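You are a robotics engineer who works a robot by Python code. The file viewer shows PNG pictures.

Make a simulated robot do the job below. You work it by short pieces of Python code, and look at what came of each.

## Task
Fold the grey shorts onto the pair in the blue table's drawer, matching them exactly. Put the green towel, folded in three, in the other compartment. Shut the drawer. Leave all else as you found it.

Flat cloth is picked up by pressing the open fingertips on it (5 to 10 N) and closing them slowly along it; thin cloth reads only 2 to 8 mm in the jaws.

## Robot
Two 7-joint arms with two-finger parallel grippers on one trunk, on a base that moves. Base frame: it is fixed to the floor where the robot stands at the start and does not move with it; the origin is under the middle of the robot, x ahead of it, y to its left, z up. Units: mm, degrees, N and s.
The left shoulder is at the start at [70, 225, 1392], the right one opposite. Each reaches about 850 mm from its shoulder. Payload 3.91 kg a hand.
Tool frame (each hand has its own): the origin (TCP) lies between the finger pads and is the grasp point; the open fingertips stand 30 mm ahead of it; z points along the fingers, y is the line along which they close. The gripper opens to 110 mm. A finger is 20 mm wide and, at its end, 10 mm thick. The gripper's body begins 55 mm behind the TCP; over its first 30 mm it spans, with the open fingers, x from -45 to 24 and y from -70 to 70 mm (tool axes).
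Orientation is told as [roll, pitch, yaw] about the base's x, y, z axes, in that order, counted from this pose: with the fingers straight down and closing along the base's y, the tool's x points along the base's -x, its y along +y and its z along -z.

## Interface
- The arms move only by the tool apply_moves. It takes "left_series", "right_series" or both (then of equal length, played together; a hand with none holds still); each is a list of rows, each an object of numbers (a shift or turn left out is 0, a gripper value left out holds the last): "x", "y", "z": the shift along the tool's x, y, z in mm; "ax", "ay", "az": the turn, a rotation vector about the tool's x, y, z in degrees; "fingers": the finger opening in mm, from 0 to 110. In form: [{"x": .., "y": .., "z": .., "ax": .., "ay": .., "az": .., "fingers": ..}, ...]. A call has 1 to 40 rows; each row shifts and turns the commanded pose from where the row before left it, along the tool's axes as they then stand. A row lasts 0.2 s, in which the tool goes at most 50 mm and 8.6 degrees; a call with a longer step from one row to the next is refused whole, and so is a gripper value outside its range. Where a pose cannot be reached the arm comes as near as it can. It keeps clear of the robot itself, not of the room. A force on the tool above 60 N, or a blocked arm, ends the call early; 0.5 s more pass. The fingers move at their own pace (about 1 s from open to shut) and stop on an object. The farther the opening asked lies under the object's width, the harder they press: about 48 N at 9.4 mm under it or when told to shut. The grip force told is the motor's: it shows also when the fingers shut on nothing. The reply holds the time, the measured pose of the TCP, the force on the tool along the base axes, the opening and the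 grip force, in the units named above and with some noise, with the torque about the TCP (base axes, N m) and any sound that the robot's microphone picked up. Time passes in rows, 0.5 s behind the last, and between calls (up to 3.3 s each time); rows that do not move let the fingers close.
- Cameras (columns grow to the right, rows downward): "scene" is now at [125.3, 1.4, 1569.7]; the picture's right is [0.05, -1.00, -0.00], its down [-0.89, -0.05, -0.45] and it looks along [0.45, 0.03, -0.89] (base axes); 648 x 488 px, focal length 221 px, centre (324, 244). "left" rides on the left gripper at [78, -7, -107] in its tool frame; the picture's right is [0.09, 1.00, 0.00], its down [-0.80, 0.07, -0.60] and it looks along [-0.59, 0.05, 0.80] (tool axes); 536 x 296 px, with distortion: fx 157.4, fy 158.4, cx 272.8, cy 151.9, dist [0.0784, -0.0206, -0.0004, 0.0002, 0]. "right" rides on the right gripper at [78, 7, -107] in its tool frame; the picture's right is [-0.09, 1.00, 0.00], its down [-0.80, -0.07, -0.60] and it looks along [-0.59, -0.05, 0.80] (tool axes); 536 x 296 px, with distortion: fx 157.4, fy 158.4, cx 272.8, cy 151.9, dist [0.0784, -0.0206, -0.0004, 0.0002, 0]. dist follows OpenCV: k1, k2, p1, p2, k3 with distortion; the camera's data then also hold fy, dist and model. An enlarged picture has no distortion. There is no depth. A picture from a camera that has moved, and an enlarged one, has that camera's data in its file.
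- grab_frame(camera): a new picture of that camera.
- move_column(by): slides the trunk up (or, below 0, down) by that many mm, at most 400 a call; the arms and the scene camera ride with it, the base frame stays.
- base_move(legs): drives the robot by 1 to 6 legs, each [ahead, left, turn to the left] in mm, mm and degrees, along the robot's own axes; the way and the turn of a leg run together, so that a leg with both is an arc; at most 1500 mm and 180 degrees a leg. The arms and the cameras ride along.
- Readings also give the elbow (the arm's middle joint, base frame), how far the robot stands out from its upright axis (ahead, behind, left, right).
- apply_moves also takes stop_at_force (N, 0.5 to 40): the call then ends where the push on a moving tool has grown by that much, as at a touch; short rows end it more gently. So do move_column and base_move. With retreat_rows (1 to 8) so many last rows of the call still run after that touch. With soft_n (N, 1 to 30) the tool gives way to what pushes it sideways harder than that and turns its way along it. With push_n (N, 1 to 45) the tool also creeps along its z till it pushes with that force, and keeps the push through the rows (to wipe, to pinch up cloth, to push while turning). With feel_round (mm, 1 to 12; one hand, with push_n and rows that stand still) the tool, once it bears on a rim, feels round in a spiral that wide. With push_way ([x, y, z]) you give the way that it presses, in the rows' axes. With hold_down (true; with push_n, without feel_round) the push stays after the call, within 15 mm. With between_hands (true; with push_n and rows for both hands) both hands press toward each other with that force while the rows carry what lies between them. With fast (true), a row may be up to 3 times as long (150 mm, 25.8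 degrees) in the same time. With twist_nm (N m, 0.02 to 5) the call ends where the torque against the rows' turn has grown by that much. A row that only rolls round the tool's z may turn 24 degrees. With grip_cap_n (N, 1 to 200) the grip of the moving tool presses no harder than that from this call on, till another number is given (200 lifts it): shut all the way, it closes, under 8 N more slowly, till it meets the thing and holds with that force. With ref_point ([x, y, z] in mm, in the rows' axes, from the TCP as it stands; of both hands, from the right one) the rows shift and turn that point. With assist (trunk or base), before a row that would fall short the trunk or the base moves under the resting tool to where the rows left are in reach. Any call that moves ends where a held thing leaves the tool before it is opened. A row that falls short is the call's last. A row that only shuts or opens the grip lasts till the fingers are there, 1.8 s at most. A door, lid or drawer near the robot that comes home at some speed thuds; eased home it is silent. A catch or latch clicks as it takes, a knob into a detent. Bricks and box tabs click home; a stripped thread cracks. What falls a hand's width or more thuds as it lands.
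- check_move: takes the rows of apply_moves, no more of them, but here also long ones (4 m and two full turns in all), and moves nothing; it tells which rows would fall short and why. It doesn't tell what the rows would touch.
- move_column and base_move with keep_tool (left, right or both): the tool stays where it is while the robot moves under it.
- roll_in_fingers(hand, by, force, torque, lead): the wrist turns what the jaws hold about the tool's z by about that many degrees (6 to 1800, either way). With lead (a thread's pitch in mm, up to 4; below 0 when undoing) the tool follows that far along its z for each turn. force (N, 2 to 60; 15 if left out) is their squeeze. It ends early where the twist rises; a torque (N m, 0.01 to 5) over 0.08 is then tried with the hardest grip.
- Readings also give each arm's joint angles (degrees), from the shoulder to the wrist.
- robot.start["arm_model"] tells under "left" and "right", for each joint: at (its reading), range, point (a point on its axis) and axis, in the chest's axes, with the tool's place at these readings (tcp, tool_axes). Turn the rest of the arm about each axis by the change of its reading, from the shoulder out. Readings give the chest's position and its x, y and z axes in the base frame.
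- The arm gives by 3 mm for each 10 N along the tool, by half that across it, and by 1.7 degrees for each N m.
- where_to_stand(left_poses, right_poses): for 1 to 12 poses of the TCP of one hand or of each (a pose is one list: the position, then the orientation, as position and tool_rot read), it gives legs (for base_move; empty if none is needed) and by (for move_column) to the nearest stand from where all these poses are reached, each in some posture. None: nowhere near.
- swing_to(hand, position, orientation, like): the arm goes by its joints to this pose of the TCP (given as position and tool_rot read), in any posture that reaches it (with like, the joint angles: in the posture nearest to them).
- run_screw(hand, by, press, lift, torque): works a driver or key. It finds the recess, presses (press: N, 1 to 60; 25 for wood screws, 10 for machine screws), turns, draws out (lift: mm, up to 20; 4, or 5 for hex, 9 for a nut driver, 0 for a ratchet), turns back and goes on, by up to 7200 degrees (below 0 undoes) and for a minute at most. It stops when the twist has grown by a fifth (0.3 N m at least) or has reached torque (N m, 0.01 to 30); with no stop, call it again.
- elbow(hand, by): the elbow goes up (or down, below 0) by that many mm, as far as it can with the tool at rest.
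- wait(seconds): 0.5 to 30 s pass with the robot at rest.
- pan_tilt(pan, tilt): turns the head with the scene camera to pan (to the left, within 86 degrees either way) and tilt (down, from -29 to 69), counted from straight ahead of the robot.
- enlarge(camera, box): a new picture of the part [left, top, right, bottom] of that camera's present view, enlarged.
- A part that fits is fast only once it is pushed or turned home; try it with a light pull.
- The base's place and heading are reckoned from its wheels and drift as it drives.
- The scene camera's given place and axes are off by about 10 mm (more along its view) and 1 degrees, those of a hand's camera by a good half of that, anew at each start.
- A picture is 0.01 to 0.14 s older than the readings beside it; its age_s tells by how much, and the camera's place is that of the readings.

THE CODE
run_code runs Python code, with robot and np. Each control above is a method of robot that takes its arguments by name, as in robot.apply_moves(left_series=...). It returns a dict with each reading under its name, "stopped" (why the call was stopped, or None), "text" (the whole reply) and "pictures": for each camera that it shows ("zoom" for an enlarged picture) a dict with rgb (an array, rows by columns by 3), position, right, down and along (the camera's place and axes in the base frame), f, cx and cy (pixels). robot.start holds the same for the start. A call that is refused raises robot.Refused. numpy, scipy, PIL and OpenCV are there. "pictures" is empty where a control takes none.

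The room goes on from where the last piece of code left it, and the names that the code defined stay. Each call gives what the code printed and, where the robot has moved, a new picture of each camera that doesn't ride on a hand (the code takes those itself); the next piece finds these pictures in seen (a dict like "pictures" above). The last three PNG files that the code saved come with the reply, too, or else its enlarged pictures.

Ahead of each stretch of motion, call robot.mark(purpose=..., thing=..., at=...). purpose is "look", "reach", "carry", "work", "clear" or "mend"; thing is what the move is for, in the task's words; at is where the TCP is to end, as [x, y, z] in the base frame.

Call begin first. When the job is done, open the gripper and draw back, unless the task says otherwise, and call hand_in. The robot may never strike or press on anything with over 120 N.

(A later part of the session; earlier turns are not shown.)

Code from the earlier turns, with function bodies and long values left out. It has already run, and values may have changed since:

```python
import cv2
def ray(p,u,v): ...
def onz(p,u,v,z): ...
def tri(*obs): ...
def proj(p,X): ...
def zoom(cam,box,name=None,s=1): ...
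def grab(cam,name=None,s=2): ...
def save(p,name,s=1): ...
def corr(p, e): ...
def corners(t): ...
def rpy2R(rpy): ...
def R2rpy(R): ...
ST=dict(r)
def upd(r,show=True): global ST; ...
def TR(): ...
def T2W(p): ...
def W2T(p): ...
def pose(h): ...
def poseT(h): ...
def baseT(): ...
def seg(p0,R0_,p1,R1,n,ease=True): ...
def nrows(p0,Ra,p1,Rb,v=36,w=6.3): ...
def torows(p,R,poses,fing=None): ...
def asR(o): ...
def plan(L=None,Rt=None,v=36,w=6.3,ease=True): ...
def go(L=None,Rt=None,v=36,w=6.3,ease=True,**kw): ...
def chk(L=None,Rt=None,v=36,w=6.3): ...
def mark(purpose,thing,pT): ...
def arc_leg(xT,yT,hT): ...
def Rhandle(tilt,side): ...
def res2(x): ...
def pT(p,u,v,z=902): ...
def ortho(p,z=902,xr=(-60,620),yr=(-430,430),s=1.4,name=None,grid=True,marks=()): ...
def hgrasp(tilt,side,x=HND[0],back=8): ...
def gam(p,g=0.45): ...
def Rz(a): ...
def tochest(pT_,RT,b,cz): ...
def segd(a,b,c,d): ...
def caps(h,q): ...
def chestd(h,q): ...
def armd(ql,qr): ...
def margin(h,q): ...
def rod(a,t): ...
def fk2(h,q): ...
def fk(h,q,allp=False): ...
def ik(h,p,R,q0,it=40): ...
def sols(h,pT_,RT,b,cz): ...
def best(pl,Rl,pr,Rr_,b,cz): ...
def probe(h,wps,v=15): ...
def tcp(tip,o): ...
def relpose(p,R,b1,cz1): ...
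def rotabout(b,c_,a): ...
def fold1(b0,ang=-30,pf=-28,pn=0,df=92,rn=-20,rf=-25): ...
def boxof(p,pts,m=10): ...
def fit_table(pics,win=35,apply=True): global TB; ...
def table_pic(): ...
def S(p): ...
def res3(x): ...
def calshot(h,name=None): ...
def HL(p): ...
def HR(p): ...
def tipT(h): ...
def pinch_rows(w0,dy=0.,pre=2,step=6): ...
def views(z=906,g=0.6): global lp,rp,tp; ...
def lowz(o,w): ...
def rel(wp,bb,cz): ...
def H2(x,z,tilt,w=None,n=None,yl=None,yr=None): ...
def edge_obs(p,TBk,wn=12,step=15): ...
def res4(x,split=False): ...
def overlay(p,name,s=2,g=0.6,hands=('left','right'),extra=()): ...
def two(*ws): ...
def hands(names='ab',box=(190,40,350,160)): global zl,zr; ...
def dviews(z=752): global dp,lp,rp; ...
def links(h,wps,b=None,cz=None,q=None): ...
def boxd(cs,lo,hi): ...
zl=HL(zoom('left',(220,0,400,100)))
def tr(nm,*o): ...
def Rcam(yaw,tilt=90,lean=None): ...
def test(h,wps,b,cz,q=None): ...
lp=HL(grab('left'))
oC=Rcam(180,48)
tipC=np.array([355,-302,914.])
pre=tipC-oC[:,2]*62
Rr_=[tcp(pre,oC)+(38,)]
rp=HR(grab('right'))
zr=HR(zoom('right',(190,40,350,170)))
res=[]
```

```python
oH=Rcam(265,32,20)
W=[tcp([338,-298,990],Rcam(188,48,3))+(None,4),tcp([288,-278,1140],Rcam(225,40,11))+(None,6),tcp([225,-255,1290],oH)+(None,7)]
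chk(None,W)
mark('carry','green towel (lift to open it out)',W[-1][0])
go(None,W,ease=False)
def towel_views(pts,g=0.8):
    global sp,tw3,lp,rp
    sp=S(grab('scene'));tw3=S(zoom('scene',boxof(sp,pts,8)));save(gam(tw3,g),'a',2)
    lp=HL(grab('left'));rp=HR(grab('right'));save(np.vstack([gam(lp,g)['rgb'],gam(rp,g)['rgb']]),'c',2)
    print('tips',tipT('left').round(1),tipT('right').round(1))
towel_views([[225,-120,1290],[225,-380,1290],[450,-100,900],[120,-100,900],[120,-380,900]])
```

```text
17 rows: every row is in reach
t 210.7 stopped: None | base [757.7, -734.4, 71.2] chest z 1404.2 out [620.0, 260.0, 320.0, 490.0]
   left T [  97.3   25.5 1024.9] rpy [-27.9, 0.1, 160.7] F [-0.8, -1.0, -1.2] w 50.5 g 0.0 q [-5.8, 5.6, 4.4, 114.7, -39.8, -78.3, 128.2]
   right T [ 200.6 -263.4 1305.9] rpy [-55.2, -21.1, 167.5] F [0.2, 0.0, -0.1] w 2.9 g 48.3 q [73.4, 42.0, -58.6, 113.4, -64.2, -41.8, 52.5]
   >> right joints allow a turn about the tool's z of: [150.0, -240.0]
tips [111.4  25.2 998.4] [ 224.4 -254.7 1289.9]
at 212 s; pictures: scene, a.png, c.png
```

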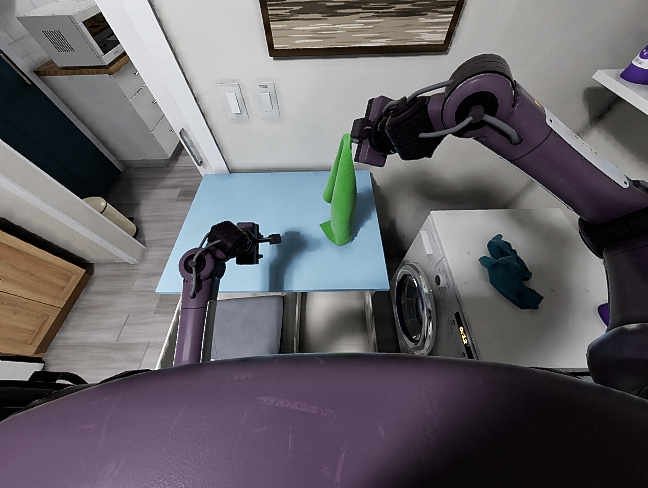

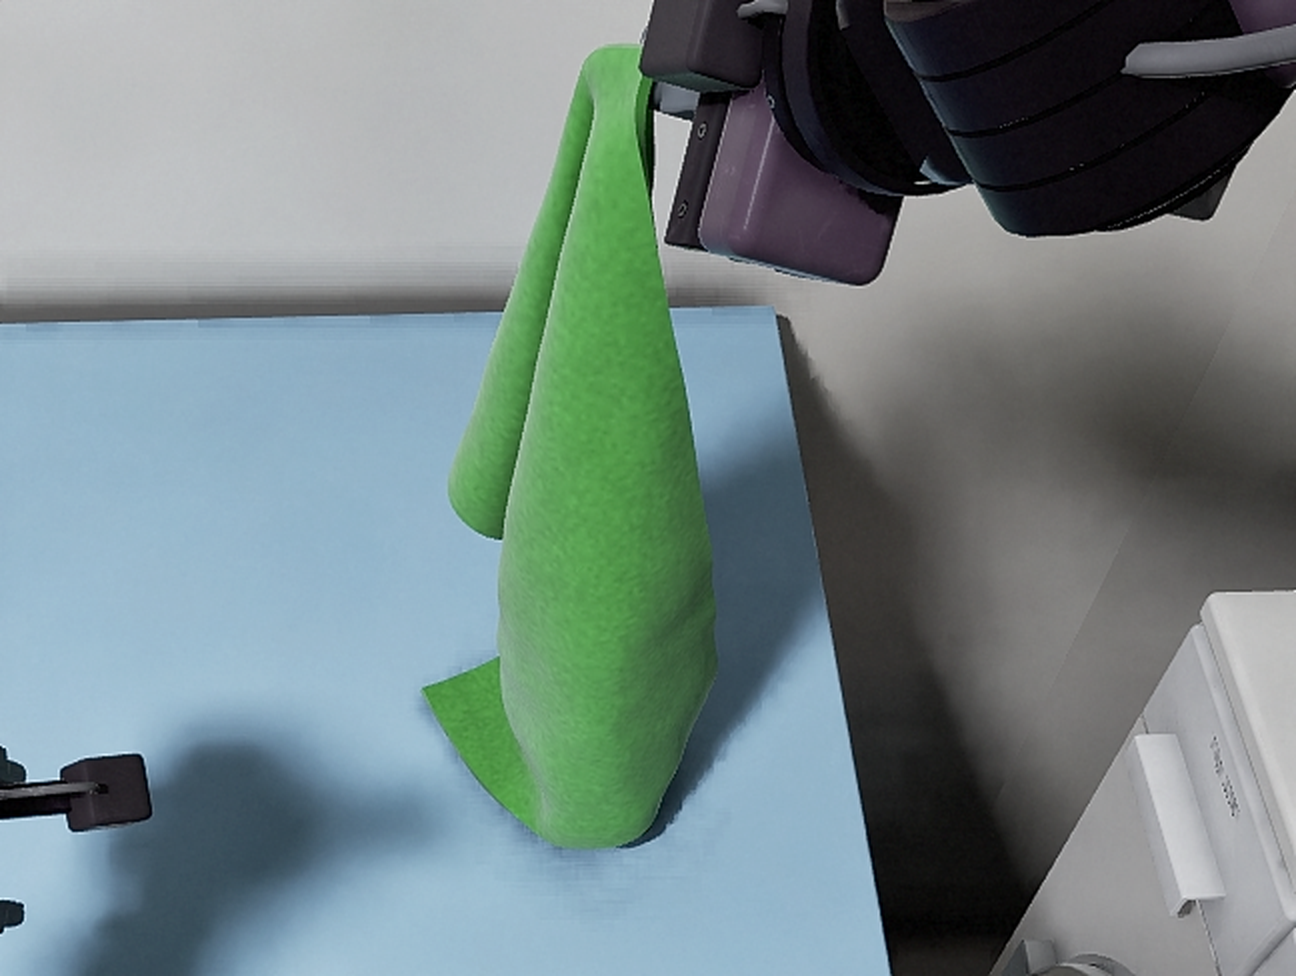

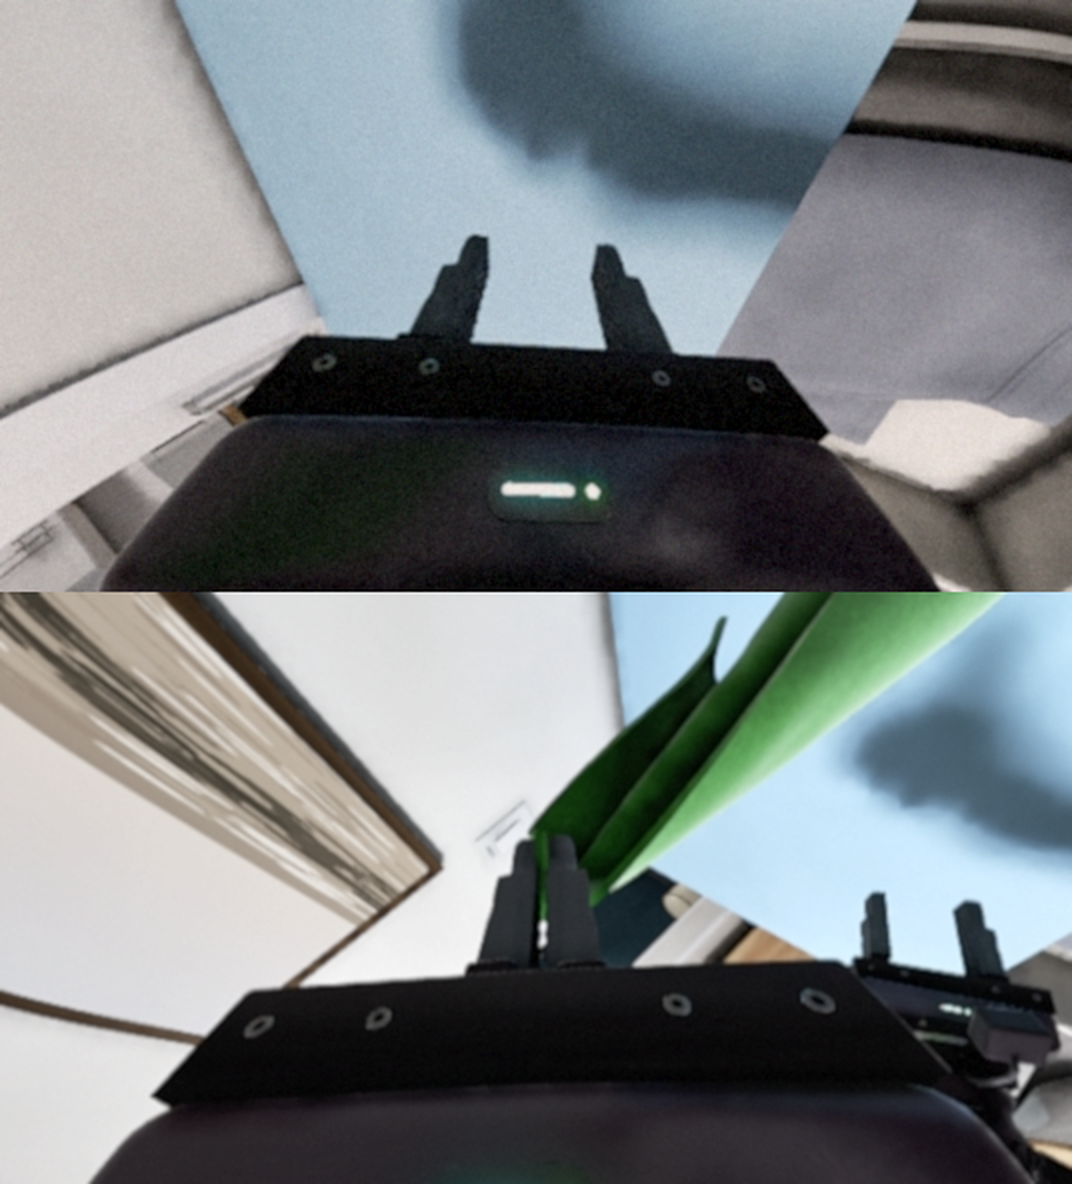

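```python
zr=HR(zoom('right',(240,0,520,160)));save(gam(zr,0.55),'a',2)
zr2=HR(zoom('right',(320,0,420,70)));save(gam(zr2,0.55),'b',2)
z3=S(zoom('scene',(300,120,380,250)));save(gam(z3,0.8),'c',2)
o_,d_=ray(rp,722/2,26/2);o_=W2T(o_);d_=TR().T@d_;print(o_.round(),d_.round(3),[(o_+d_*t).round() for t in(250,300,350,400,450)])
```

```text
[ 128. -362. 1327.] [ 0.52  0.34 -0.79] [array([ 257., -277., 1130.]), array([ 283., -260., 1091.]), array([ 308., -243., 1051.]), array([ 334., -226., 1012.]), array([ 360., -209.,  973.])]
at 216 s; pictures: a.png, b.png, c.png
```

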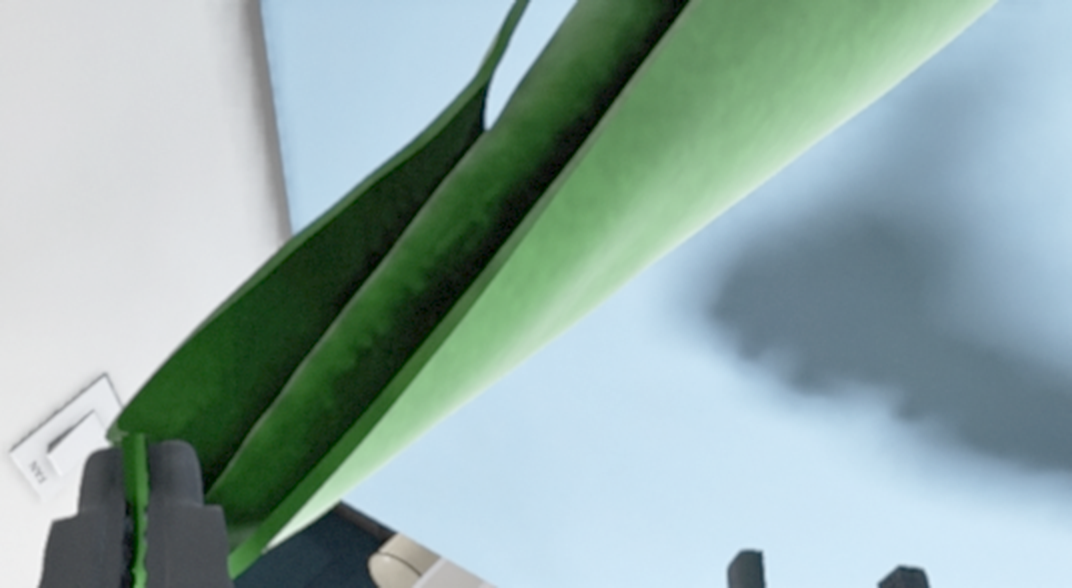

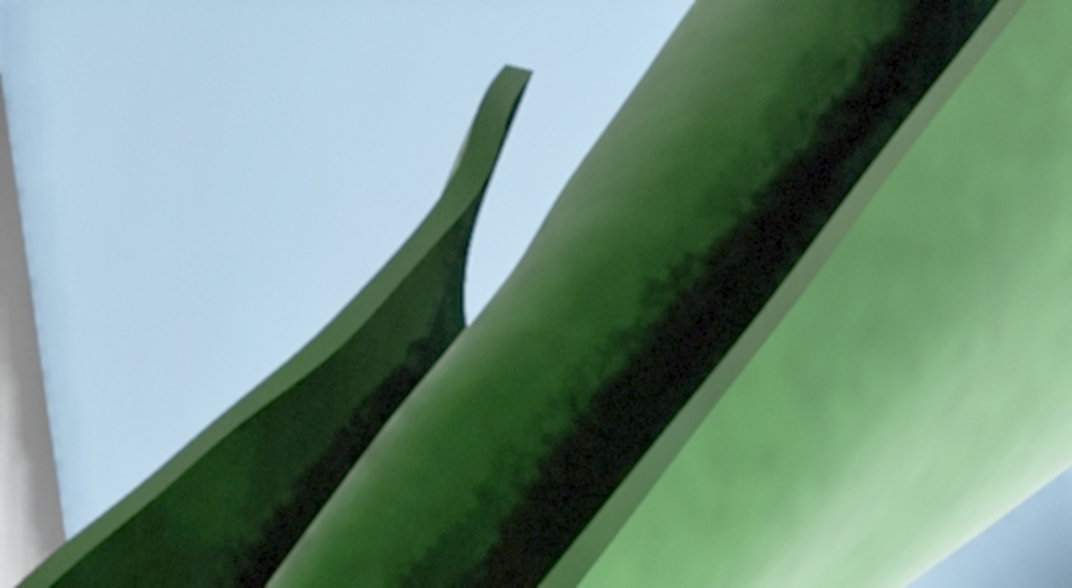

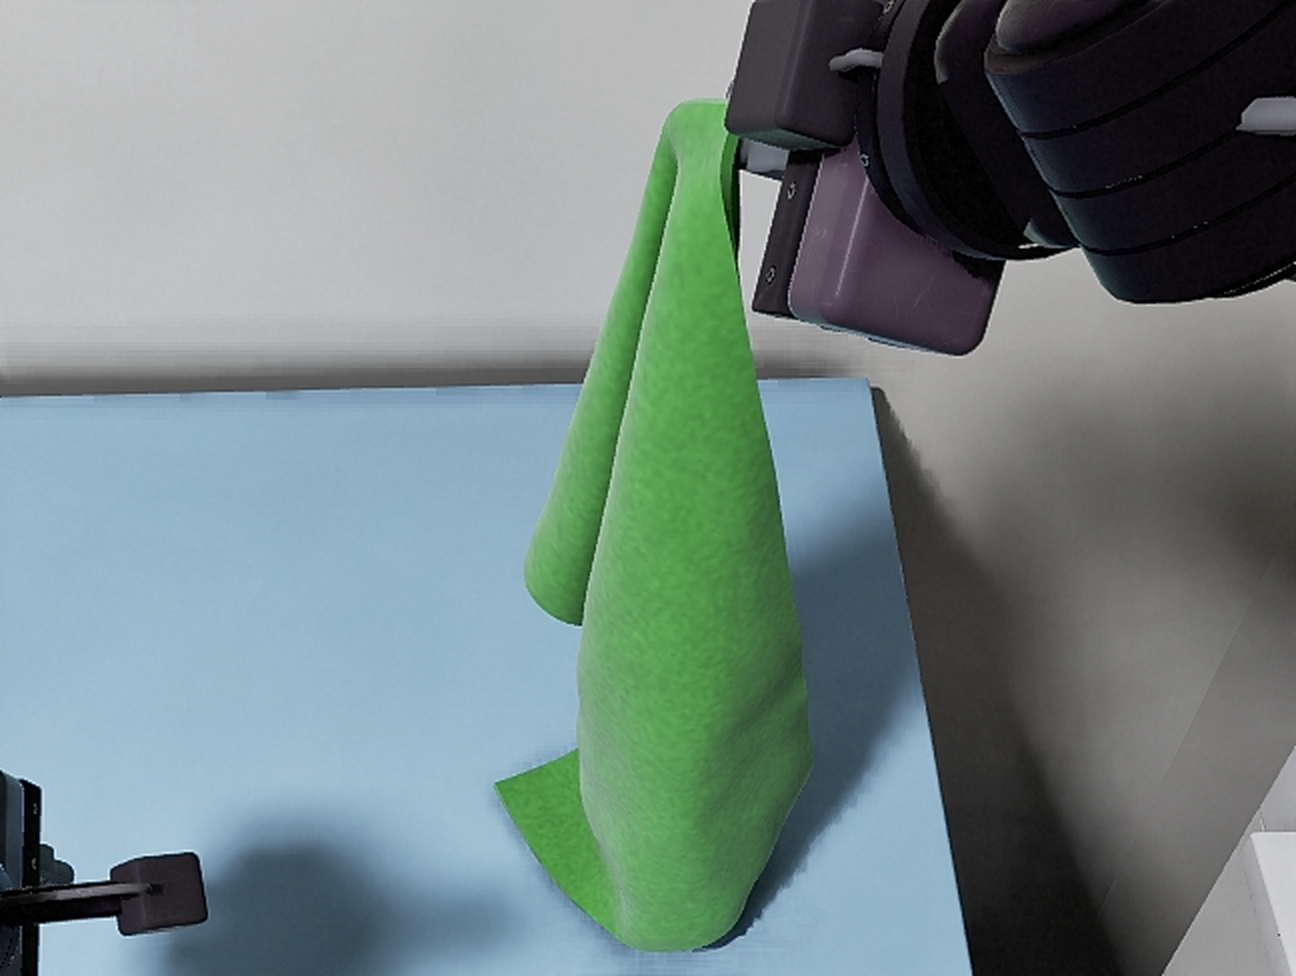

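```python
print(tipT('right').round(1),ST['right_joint angles'])
zr2=HR(zoom('right',(320,0,420,70)));save(gam(zr2,0.55),'b',1.5)
o_,d_=ray(zr2,518/2,68/2);o_=W2T(o_);d_=TR().T@d_;print([( (o_+d_*t).round(),round(float(np.linalg.norm(o_+d_*t-tipT('right'))))) for t in(300,350,400)],zr2['f'],zr['f'])
W=[tcp([215,-258,1315],Rcam(335,32,20))+(None,5),tcp([205,-262,1340],Rcam(45,32,22))+(None,5),tcp([200,-265,1350],Rcam(112,32,24))+(None,5)]
s=plan(None,W,ease=False);print(robot.check_move(**s)['text'])
test('right',W,baseT(),1404.5)
```

```text
[ 224.4 -254.7 1289.9] [73.4, 42.0, -58.6, 113.4, -64.2, -41.8, 52.5]
[(array([ 277., -263., 1086.]), 211), (array([ 302., -247., 1046.]), 256), (array([ 327., -230., 1006.]), 303)] 697.3 303.9
every row is in reach
   right [ 215. -258. 1315.] [ 85.  45. -69. 114. -63. -35. -11.] e 0.0 m 21 chest 195
   right [ 205. -262. 1340.] [ 96.  48. -76. 116. -62. -28. -76.] e 0.0 m 22 chest 185
   right [ 200. -265. 1350.] [ 104.   50.  -83.  117.  -58.  -23. -140.] e 0.0 m 26 chest 181
at 216 s; pictures: scene, b.png
```

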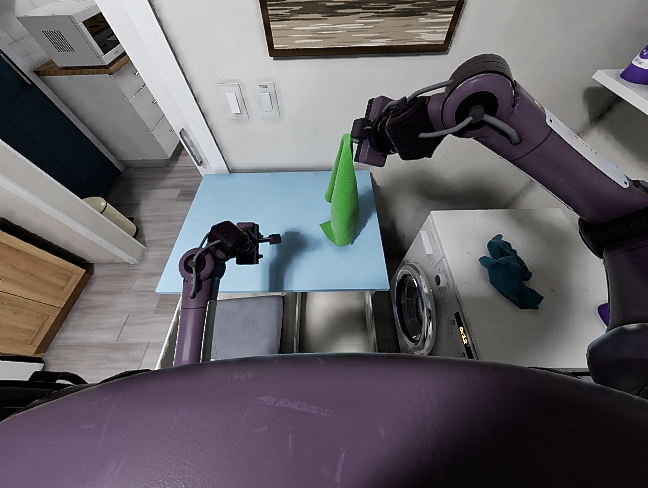

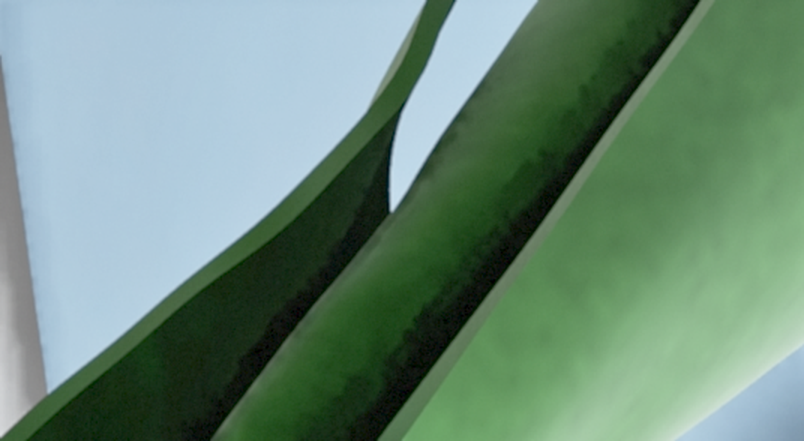

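```python
print(ST['right_width'],tipT('right').round(1))
mark('work','green towel (turn its free edge toward the left hand)',W[-1][0])
go(None,W,ease=False,fast=True)
towel_views([[200,-120,1350],[200,-400,1350],[450,-100,900],[100,-100,900],[100,-390,900]])
```

```text
2.9 [ 224.4 -254.7 1289.9]
t 219.8 stopped: None | base [757.7, -734.4, 71.2] chest z 1404.0 out [600.0, 260.0, 320.0, 510.0]
   left T [  97.5   25.6 1024.7] rpy [-27.9, 0.1, 160.7] F [-0.7, -1.6, -0.5] w 50.5 g 0.0 q [-5.8, 5.6, 4.4, 114.7, -39.8, -78.4, 128.2]
   right T [ 176.8 -275.5 1365.3] rpy [58.2, 1.5, 4.7] F [-0.2, 1.9, 1.2] w 2.7 g 48.1 q [103.3, 50.6, -81.7, 118.6, -59.1, -23.9, -139.1]
   >> right joints allow a turn about the tool's z of: [320.0, -40.0]
tips [111.6  25.3 998.2] [ 200.1 -265.1 1349.5]
at 221 s; pictures: scene, a.png, c.png
```

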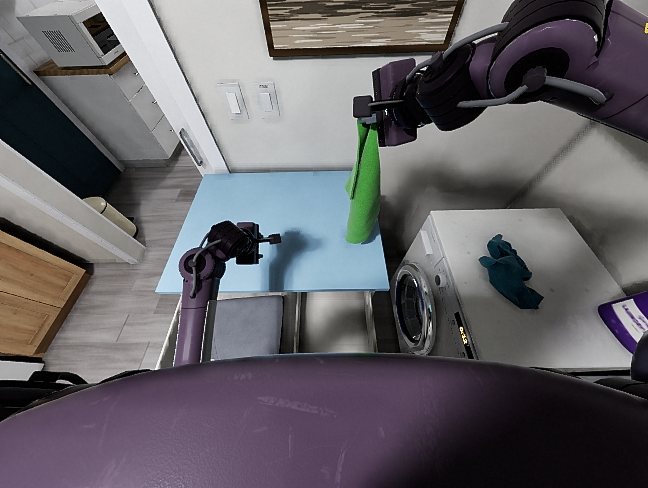

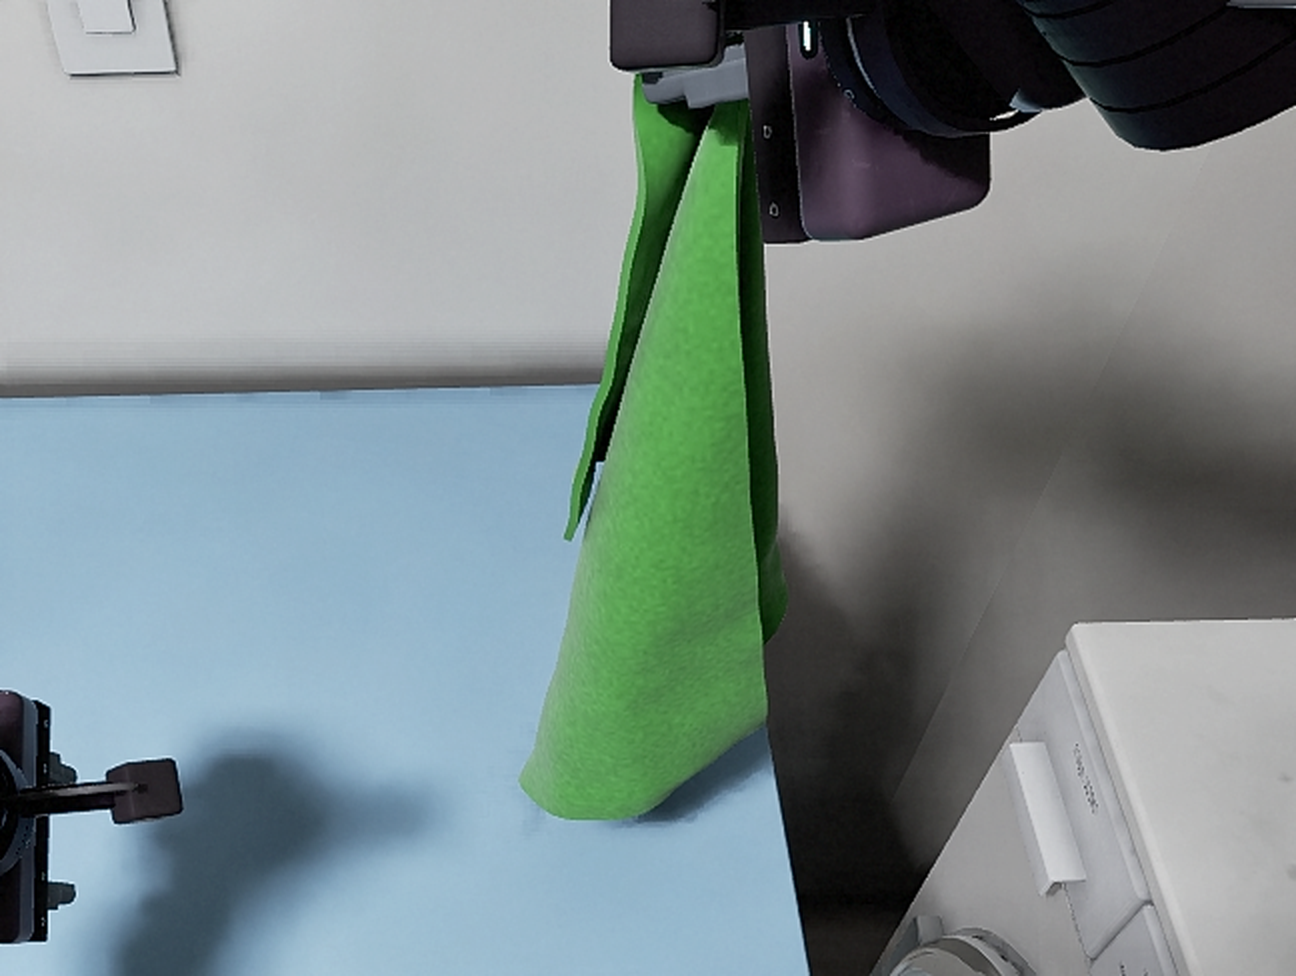

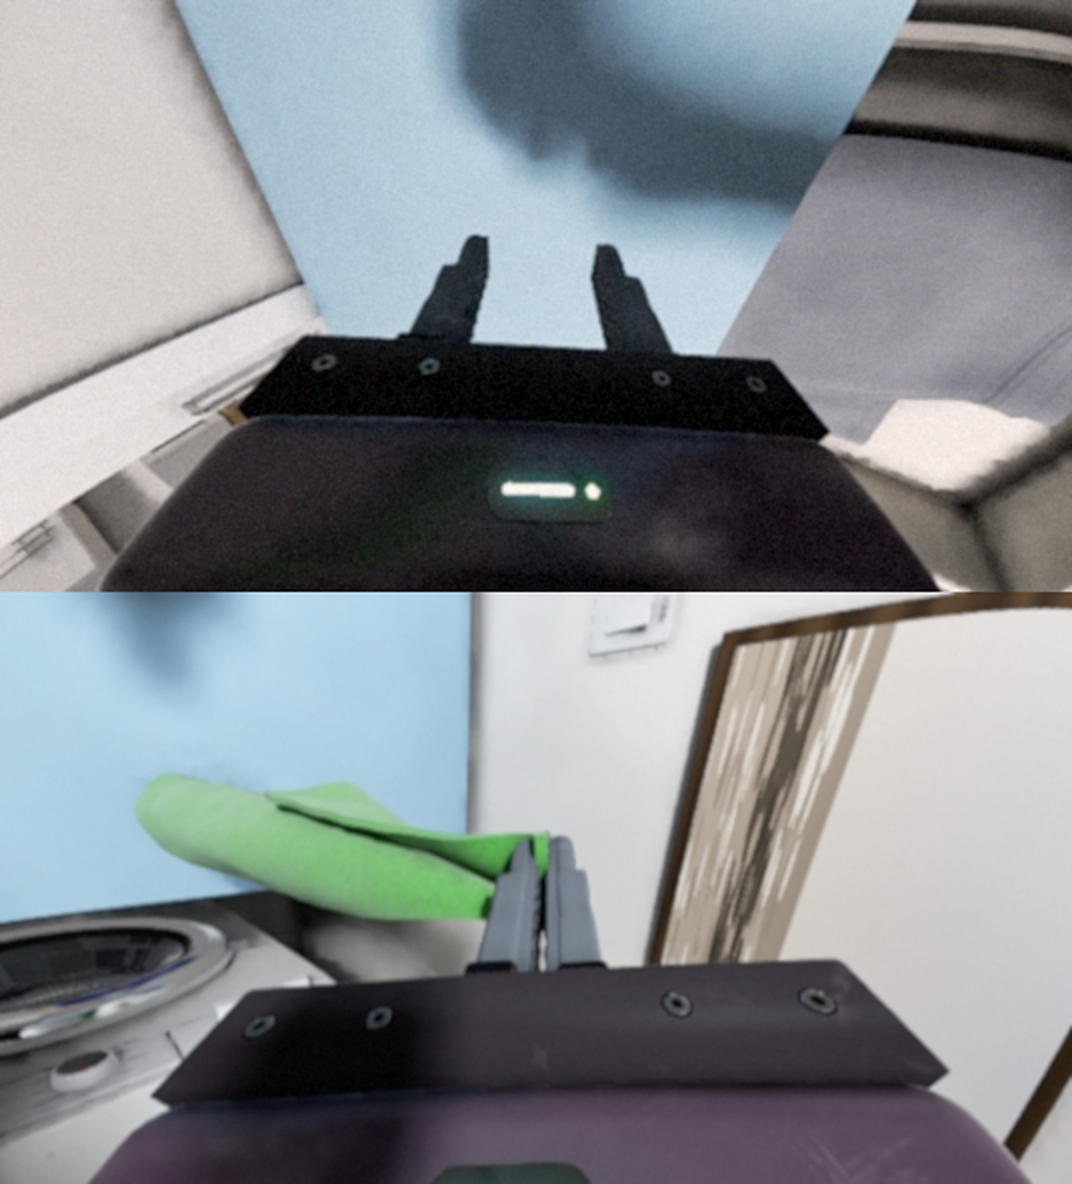

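```python
ims=[];P=[]
for i in range(3):
    a_=S(zoom('scene',(330,150,390,215)));b_=HR(zoom('right',(100,70,220,150)));P.append((a_,b_))
    ims.append(np.vstack([cv2.resize(gam(a_,0.8)['rgb'],(536,404)),b_['rgb']]))
save(np.hstack(ims),'c',1)
save(gam(a_,0.8),'a',2);save(gam(b_,1.3),'b',2)
```

```text
at 225 s; pictures: c.png, a.png, b.png
```

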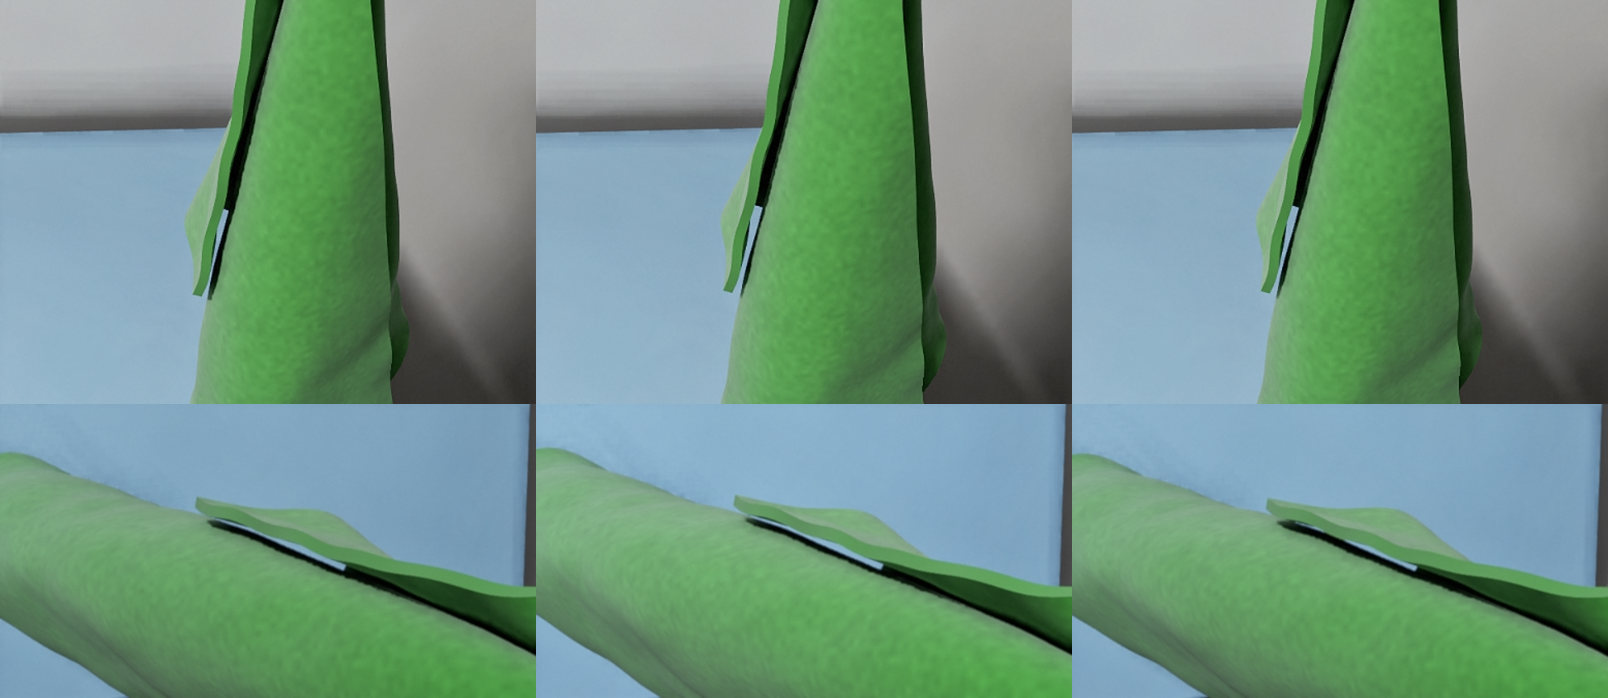

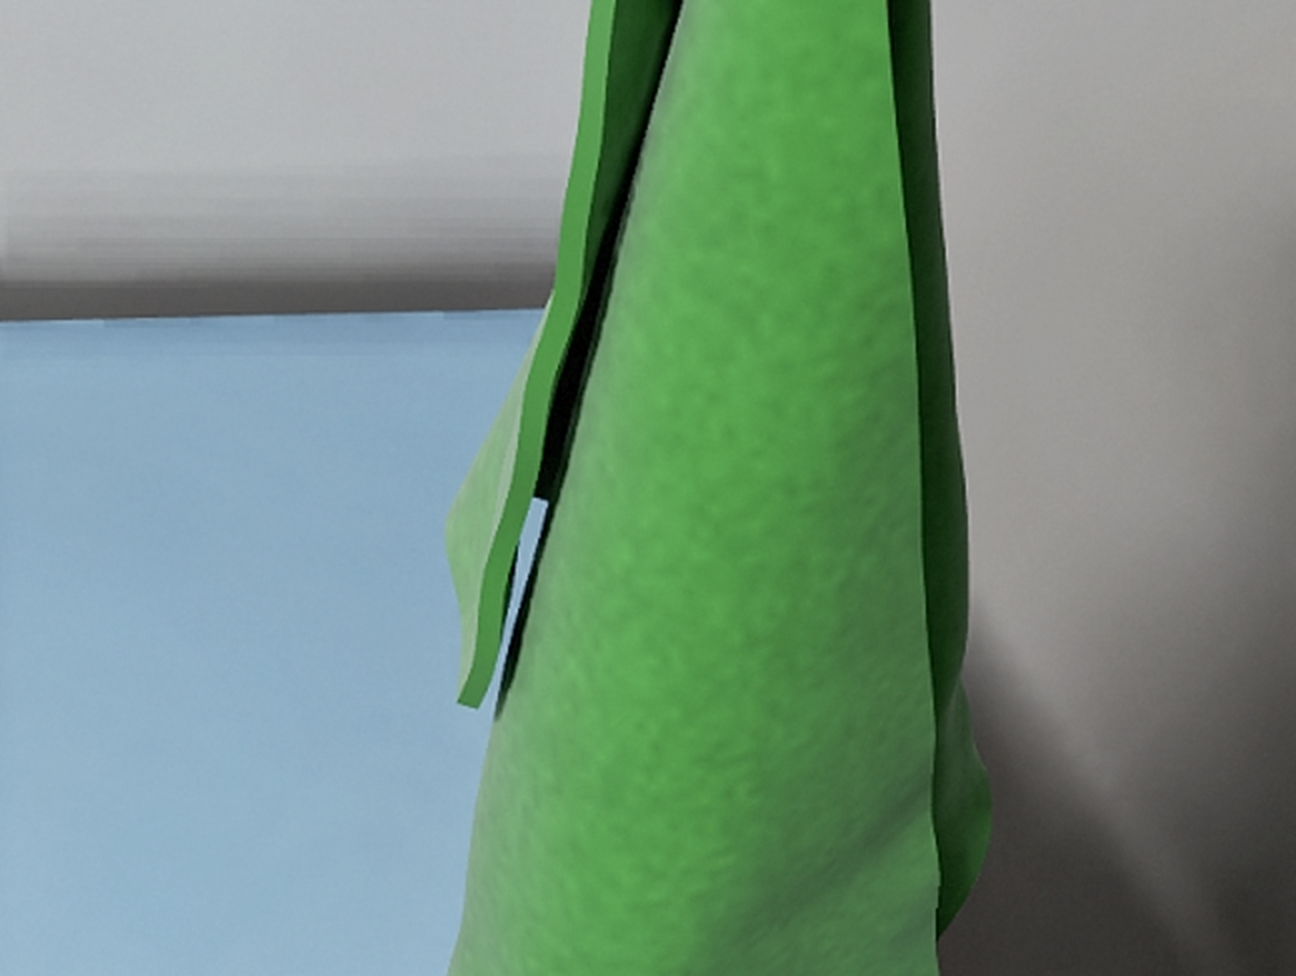

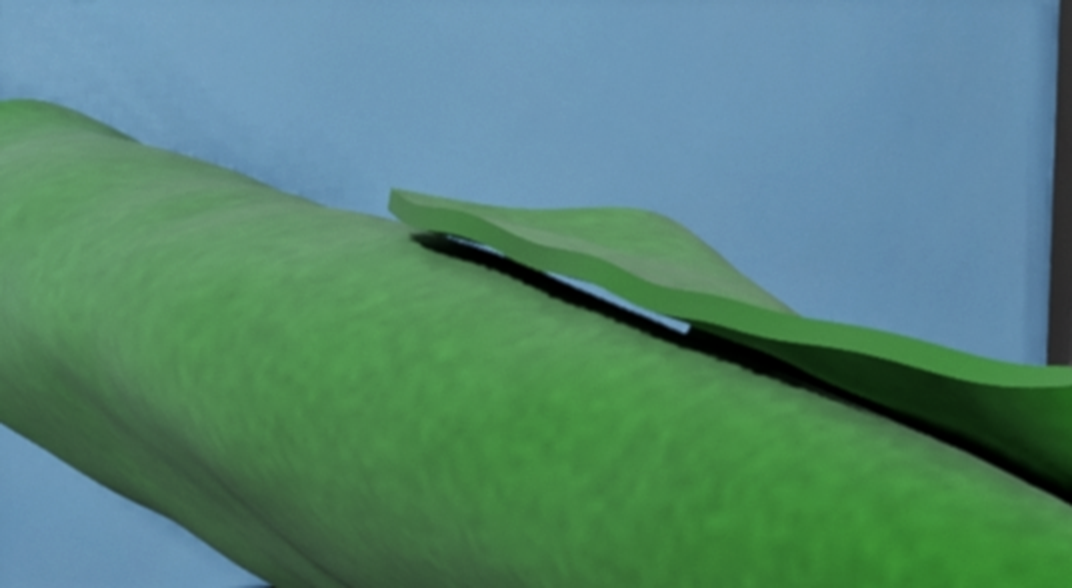

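```python
C3=tr('C3',(a_,468,706),(b_,391,199))
tr('bump',(a_,446,530),(b_,655,212))
tr('gap end',(a_,541,498),(b_,688,328))
print('dist',np.linalg.norm(C3-tipT('right')))
e1=np.array([(468,706),(484,650),(495,570),(520,490),(538,390),(566,300),(580,200),(598,50)])
e2=np.array([(391,199),(410,214),(450,221),(500,242),(540,256),(600,271),(660,301),(720,314),(800,331),(880,341),(940,361),(1000,375),(1070,377)])
ee=np.vstack([np.linspace(x,y,20) for x,y in zip(e2[:-1],e2[1:])])
print(W2T(a_['position']).round(),W2T(b_['position']).round())
for u,v in e1:
    c_=[tri((a_,u/2,v/2),(b_,x/2,y/2)) for x,y in ee];k=np.argmin([x[1][0] for x in c_]);print((int(u),int(v)),ee[k].round(),W2T(c_[k][0]).round(1),c_[k][1])
```

```text
C3 [ 178.7 -247.7 1140.9] [0.5, 0.5]
bump [ 231.3 -246.5 1135.7] [1.1, 1.1]
gap end [ 236.9 -268.9 1137.8] [2.4, 2.4]
dist 210.42277372110195
[-264. -189. 1595.] [  73. -238. 1423.]
(468, 706) [399. 205.] [ 180.8 -248.4 1138.6] [0.0, 0.0]
(484, 650) [468. 229.] [ 190.1 -251.7 1143.7] [0.0, 0.0]
(495, 570) [474. 231.] [ 177.5 -250.5 1175.7] [0.0, 0.0]
(520, 490) [603. 273.] [ 200.  -256.8 1173.6] [0.0, 0.0]
(538, 390) [628. 285.] [ 186.6 -256.1 1207.9] [0.0, 0.0]
(566, 300) [902. 348.] [ 301.6 -277.1 1132.7] [0.0, 0.0]
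(580, 200) [927. 357.] [ 270.8 -272.8 1181.2] [0.0, 0.0]
(598, 50) [987. 372.] [ 242.7 -268.6 1233.7] [0.0, 0.0]
at 225 s; pictures: none, as the robot has not moved
```

```python
oG=Rcam(160,10,-20);print(oG.round(2))
tipG=np.array([204,-252,1159.]);preG=tipG-oG[:,2]*80+[0,6,0]
L=[tcp(preG,oG)+(34,)]
chk(L+[tcp(tipG,oG)],None);test('left',[tcp([118,-100,1080],Rcam(-135,36,-10))]+L+[tcp(tipG,oG)],baseT(),1404)
```

```text
[[-0.16  0.34  0.93]
 [ 0.06  0.94 -0.34]
 [-0.98  0.   -0.17]]
21 rows: every row is in reach
   left [ 118. -100. 1080.] [ 23.  48. -62. 125.  13. -62. 108.] e 0.1 m 19 chest 93
   left [ 130. -219. 1173.] [  66.   30. -116.  117.   67.  -55.   39.] e 0.0 m 17 chest 80
   left [ 204. -252. 1159.] [  68.   25. -110.  102.   43.  -53.   61.] e 0.0 m 37 chest 150
at 226 s; pictures: scene
```

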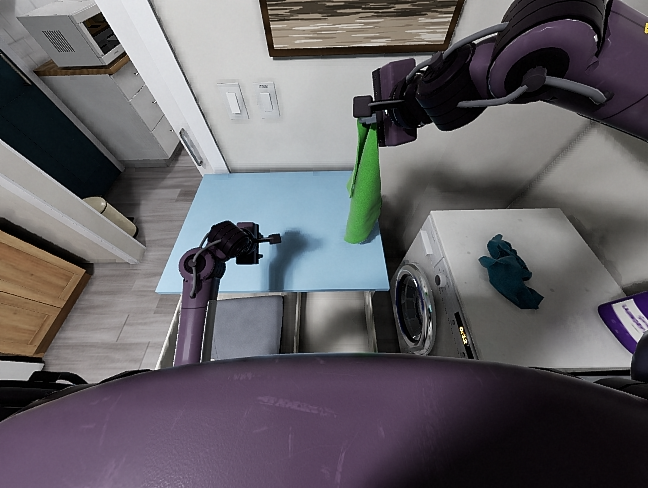

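```python
mark('reach','green towel (second corner)',tcp(tipG,oG)[0])
go(L,None,w=7.5)
zl=HL(zoom('left',(190,40,350,170)));save(gam(zl,0.8),'b',2)
a_=S(zoom('scene',(320,150,390,215)));save(gam(a_,0.8),'a',2)
b_=HR(zoom('right',(80,50,220,150)));save(gam(b_,1.1),'c',2)
print(tipT('left').round(1))
```

```text
Traceback (most recent call last):
  File "code111", line 2, in <module>
    go(L,None,w=7.5)
    ~~^^^^^^^^^^^^^^
  File "code7", line 37, in go
    return upd(robot.apply_moves(**plan(L,Rt,v,w,ease),**kw))
               ~~~~~~~~~~~~~~~~~^^^^^^^^^^^^^^^^^^^^^^^^^^^^
Refused: row 6 steps farther than a row can; nothing moved
at 226 s; pictures: scene
```

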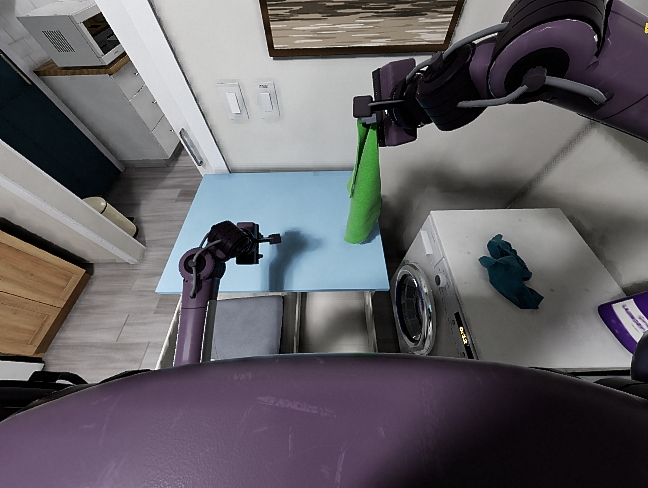

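```python
go(L,None)
zl=HL(zoom('left',(190,40,350,170)));save(gam(zl,0.8),'b',2)
a_=S(zoom('scene',(320,150,390,215)));save(gam(a_,0.8),'a',2)
b_=HR(zoom('right',(80,50,220,150)));save(gam(b_,1.1),'c',2)
print(tipT('left').round(1))
```

```text
t 229.8 stopped: None | base [757.7, -734.4, 71.2] chest z 1404.0 out [600.0, 260.0, 300.0, 510.0]
   left T [ 102.  -209.8 1177.8] rpy [0.2, -80.1, 51.4] F [-1.6, -2.3, -0.7] w 33.4 g 0.0 q [116.1, 2.9, -147.4, 122.7, 3.6, -80.6, 145.6]
   right T [ 176.6 -276.5 1365.2] rpy [58.2, 1.7, 4.7] F [1.5, 0.4, 1.3] w 2.7 g 47.9 q [103.4, 50.6, -81.6, 118.8, -59.2, -23.9, -138.9]
   >> left joints allow a turn about the tool's z of: [170.0, -20.0]
[ 129.8 -219.9 1172.6]
at 230 s; pictures: scene, b.png, a.png, c.png
```

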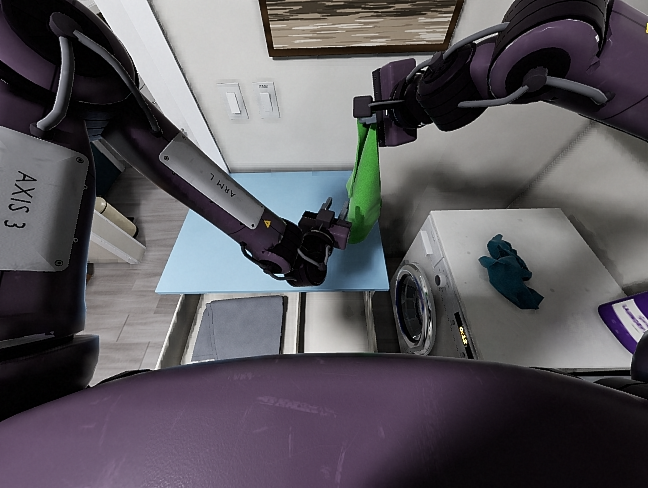

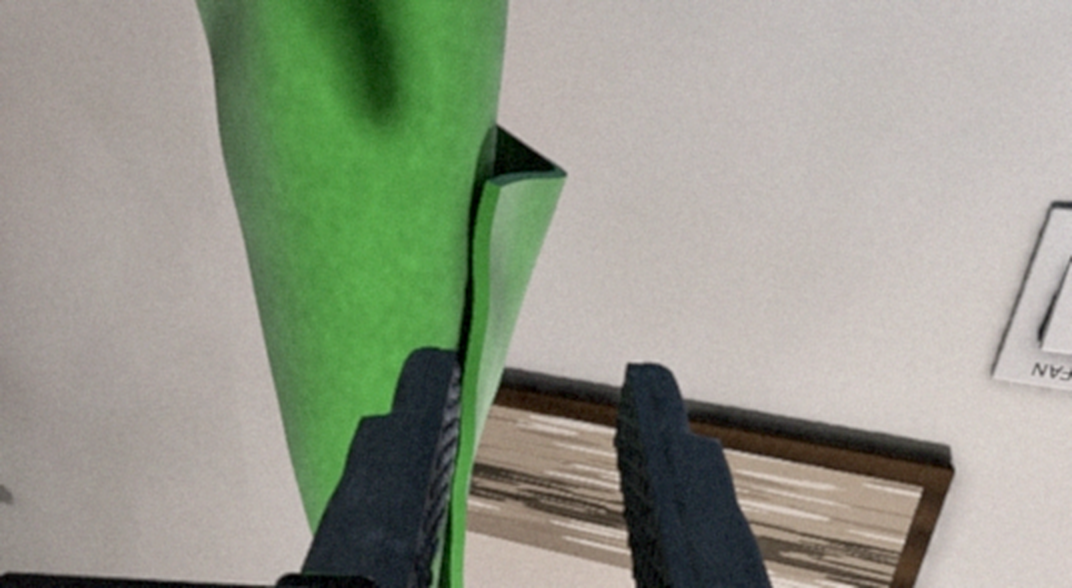

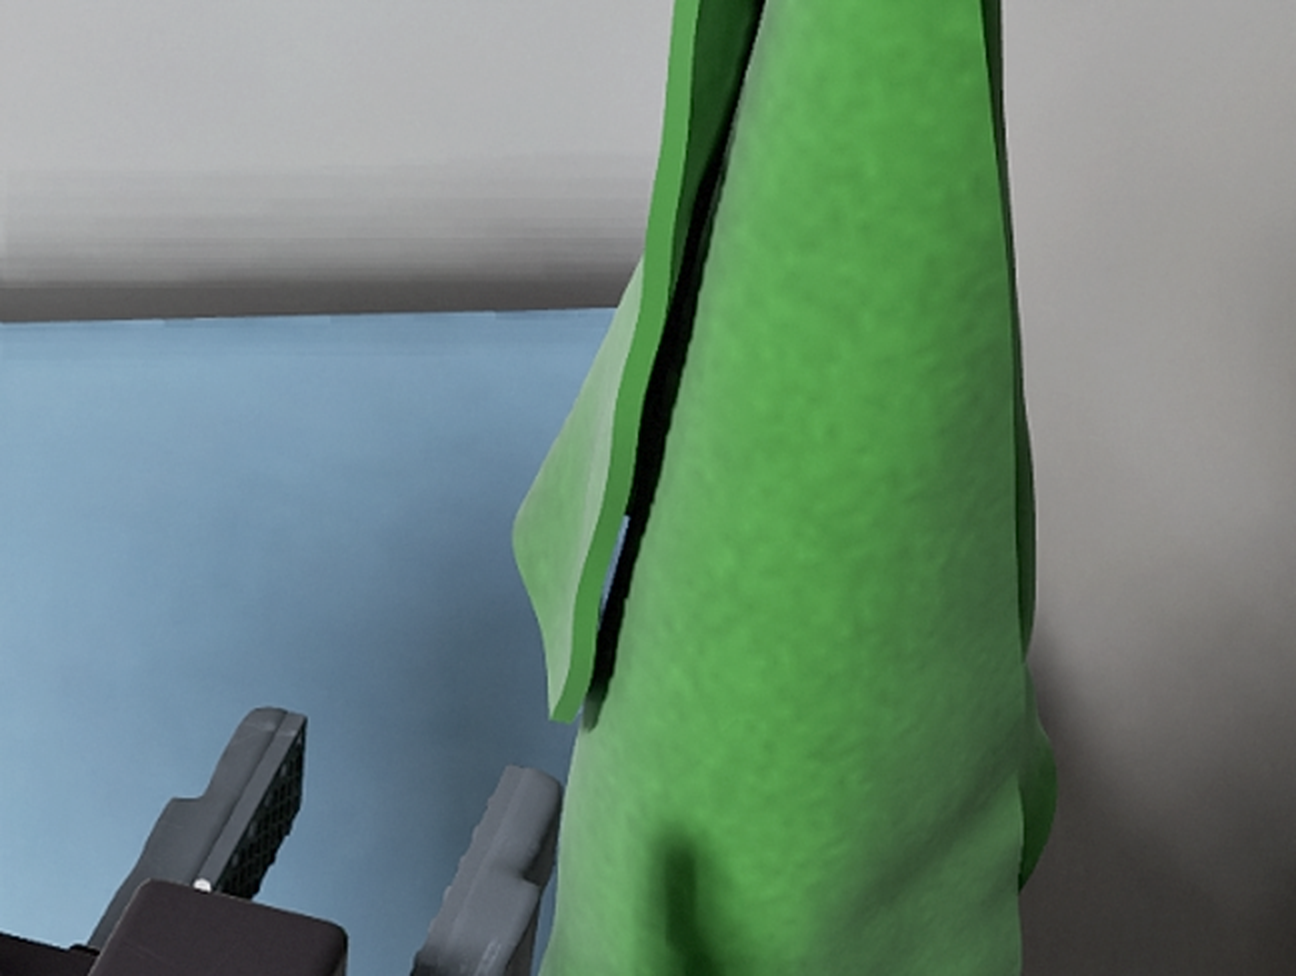

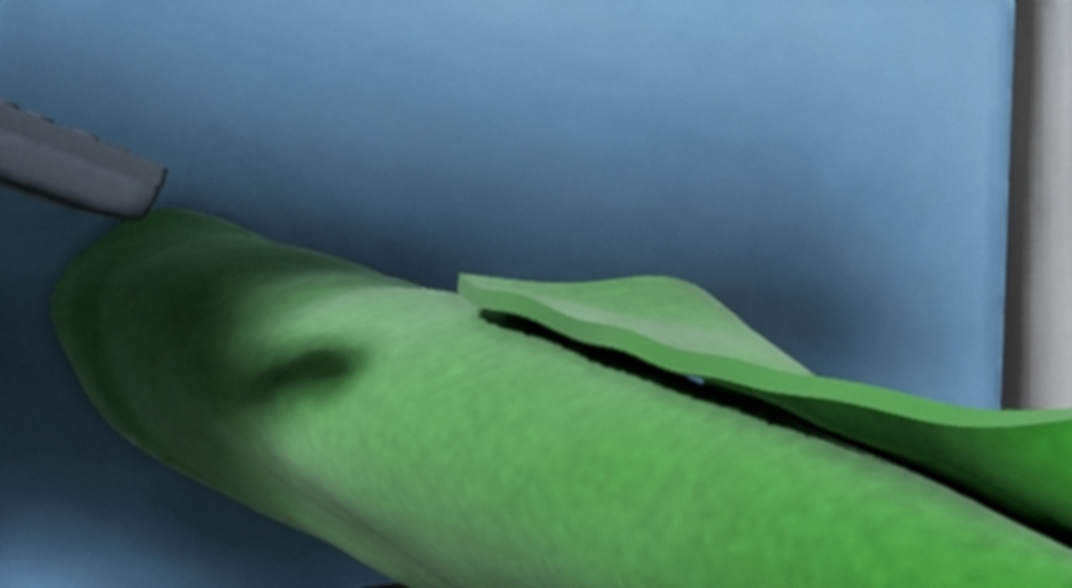

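```python
C3=tr('C3',(a_,561,720),(b_,461,283),(zl,492,182))
tr('C3 s+l',(a_,561,720),(zl,492,182));tr('C3 r+l',(b_,461,283),(zl,492,182))
tr('bump',(a_,514,535),(b_,670,278),(zl,566,175))
e1=np.array([(561,720),(580,665),(590,590),(617,500),(630,400),(655,300),(665,180),(685,20)])
e2=np.array([(492,182),(484,210),(480,270),(478,320),(471,370),(468,440),(460,500),(457,588)])
ee=np.vstack([np.linspace(x,y,20) for x,y in zip(e2[:-1],e2[1:])])
print(W2T(zl['position']).round())
for u,v in e1:
    c_=[tri((a_,u/2,v/2),(zl,x/2,y/2)) for x,y in ee];k=np.argmin([x[1][0] for x in c_]);print((int(u),int(v)),ee[k].round(),W2T(c_[k][0]).round(1),c_[k][1])
# finger check
pL_,RL_=poseT('left');w=ST['left_width']
for nm,p_ in(('scene',a_),('left',zl),('right',b_)):
    print(nm,[ (proj(p_,T2W(pL_+RL_@[sx*8,sg*(w/2+4),30]))[0]*2).round() for sg in(1,-1) for sx in(1,-1)])
# main lobe silhouettes in the left camera at z of the grip
for u,v in((465,300),(260,300),(500,100),(220,100)):
    o_,d_=ray(zl,u/2,v/2);o_=W2T(o_);d_=TR().T@d_;print((u,v),[(o_+d_*(x-o_[0])/d_[0]).round() for x in(150,175,200)])
```

```text
C3 [ 178.  -251.  1137.8] [1.4, 0.8, 0.7]
C3 s+l [ 179.1 -251.7 1137.5] [0.9, 0.9]
C3 r+l [ 177.6 -250.2 1137.6] [0.1, 0.1]
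bump [ 227.5 -245.9 1136.9] [1.2, 1.2, 0.5]
[ -12. -171. 1125.]
(561, 720) [489. 191.] [ 177.1 -251.4 1139.6] [0.8, 0.8]
(580, 665) [488. 197.] [ 188.4 -256.  1142.1] [0.3, 0.3]
(590, 590) [480. 273.] [ 186.9 -256.5 1162.2] [0.0, 0.0]
(617, 500) [479. 302.] [ 198.4 -261.4 1172.9] [0.0, 0.0]
(630, 400) [470. 392.] [ 193.3 -261.  1200.2] [0.0, 0.0]
(655, 300) [469. 425.] [ 201.3 -264.6 1214.8] [0.0, 0.0]
(665, 180) [459. 523.] [ 191.2 -262.3 1246.8] [0.0, 0.0]
(685, 20) [457. 588.] [ 192.9 -263.  1274.5] [0.1, 0.1]
scene [array([286., 797.]), array([292., 721.]), array([516., 854.]), array([526., 778.])]
left [array([631., 356.]), array([620., 423.]), array([429., 341.]), array([430., 409.])]
right [array([205., -30.]), array([258., -26.]), array([131., 196.]), array([182., 207.])]
(465, 300) [array([ 150., -244., 1162.]), array([ 175., -255., 1168.]), array([ 200., -267., 1173.])]
(260, 300) [array([ 150., -303., 1170.]), array([ 175., -323., 1177.]), array([ 200., -343., 1184.])]
(500, 100) [array([ 150., -238., 1120.]), array([ 175., -248., 1119.]), array([ 200., -258., 1118.])]
(220, 100) [array([ 150., -309., 1125.]), array([ 175., -330., 1125.]), array([ 200., -351., 1125.])]
at 230 s; pictures: none, as the robot has not moved
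```

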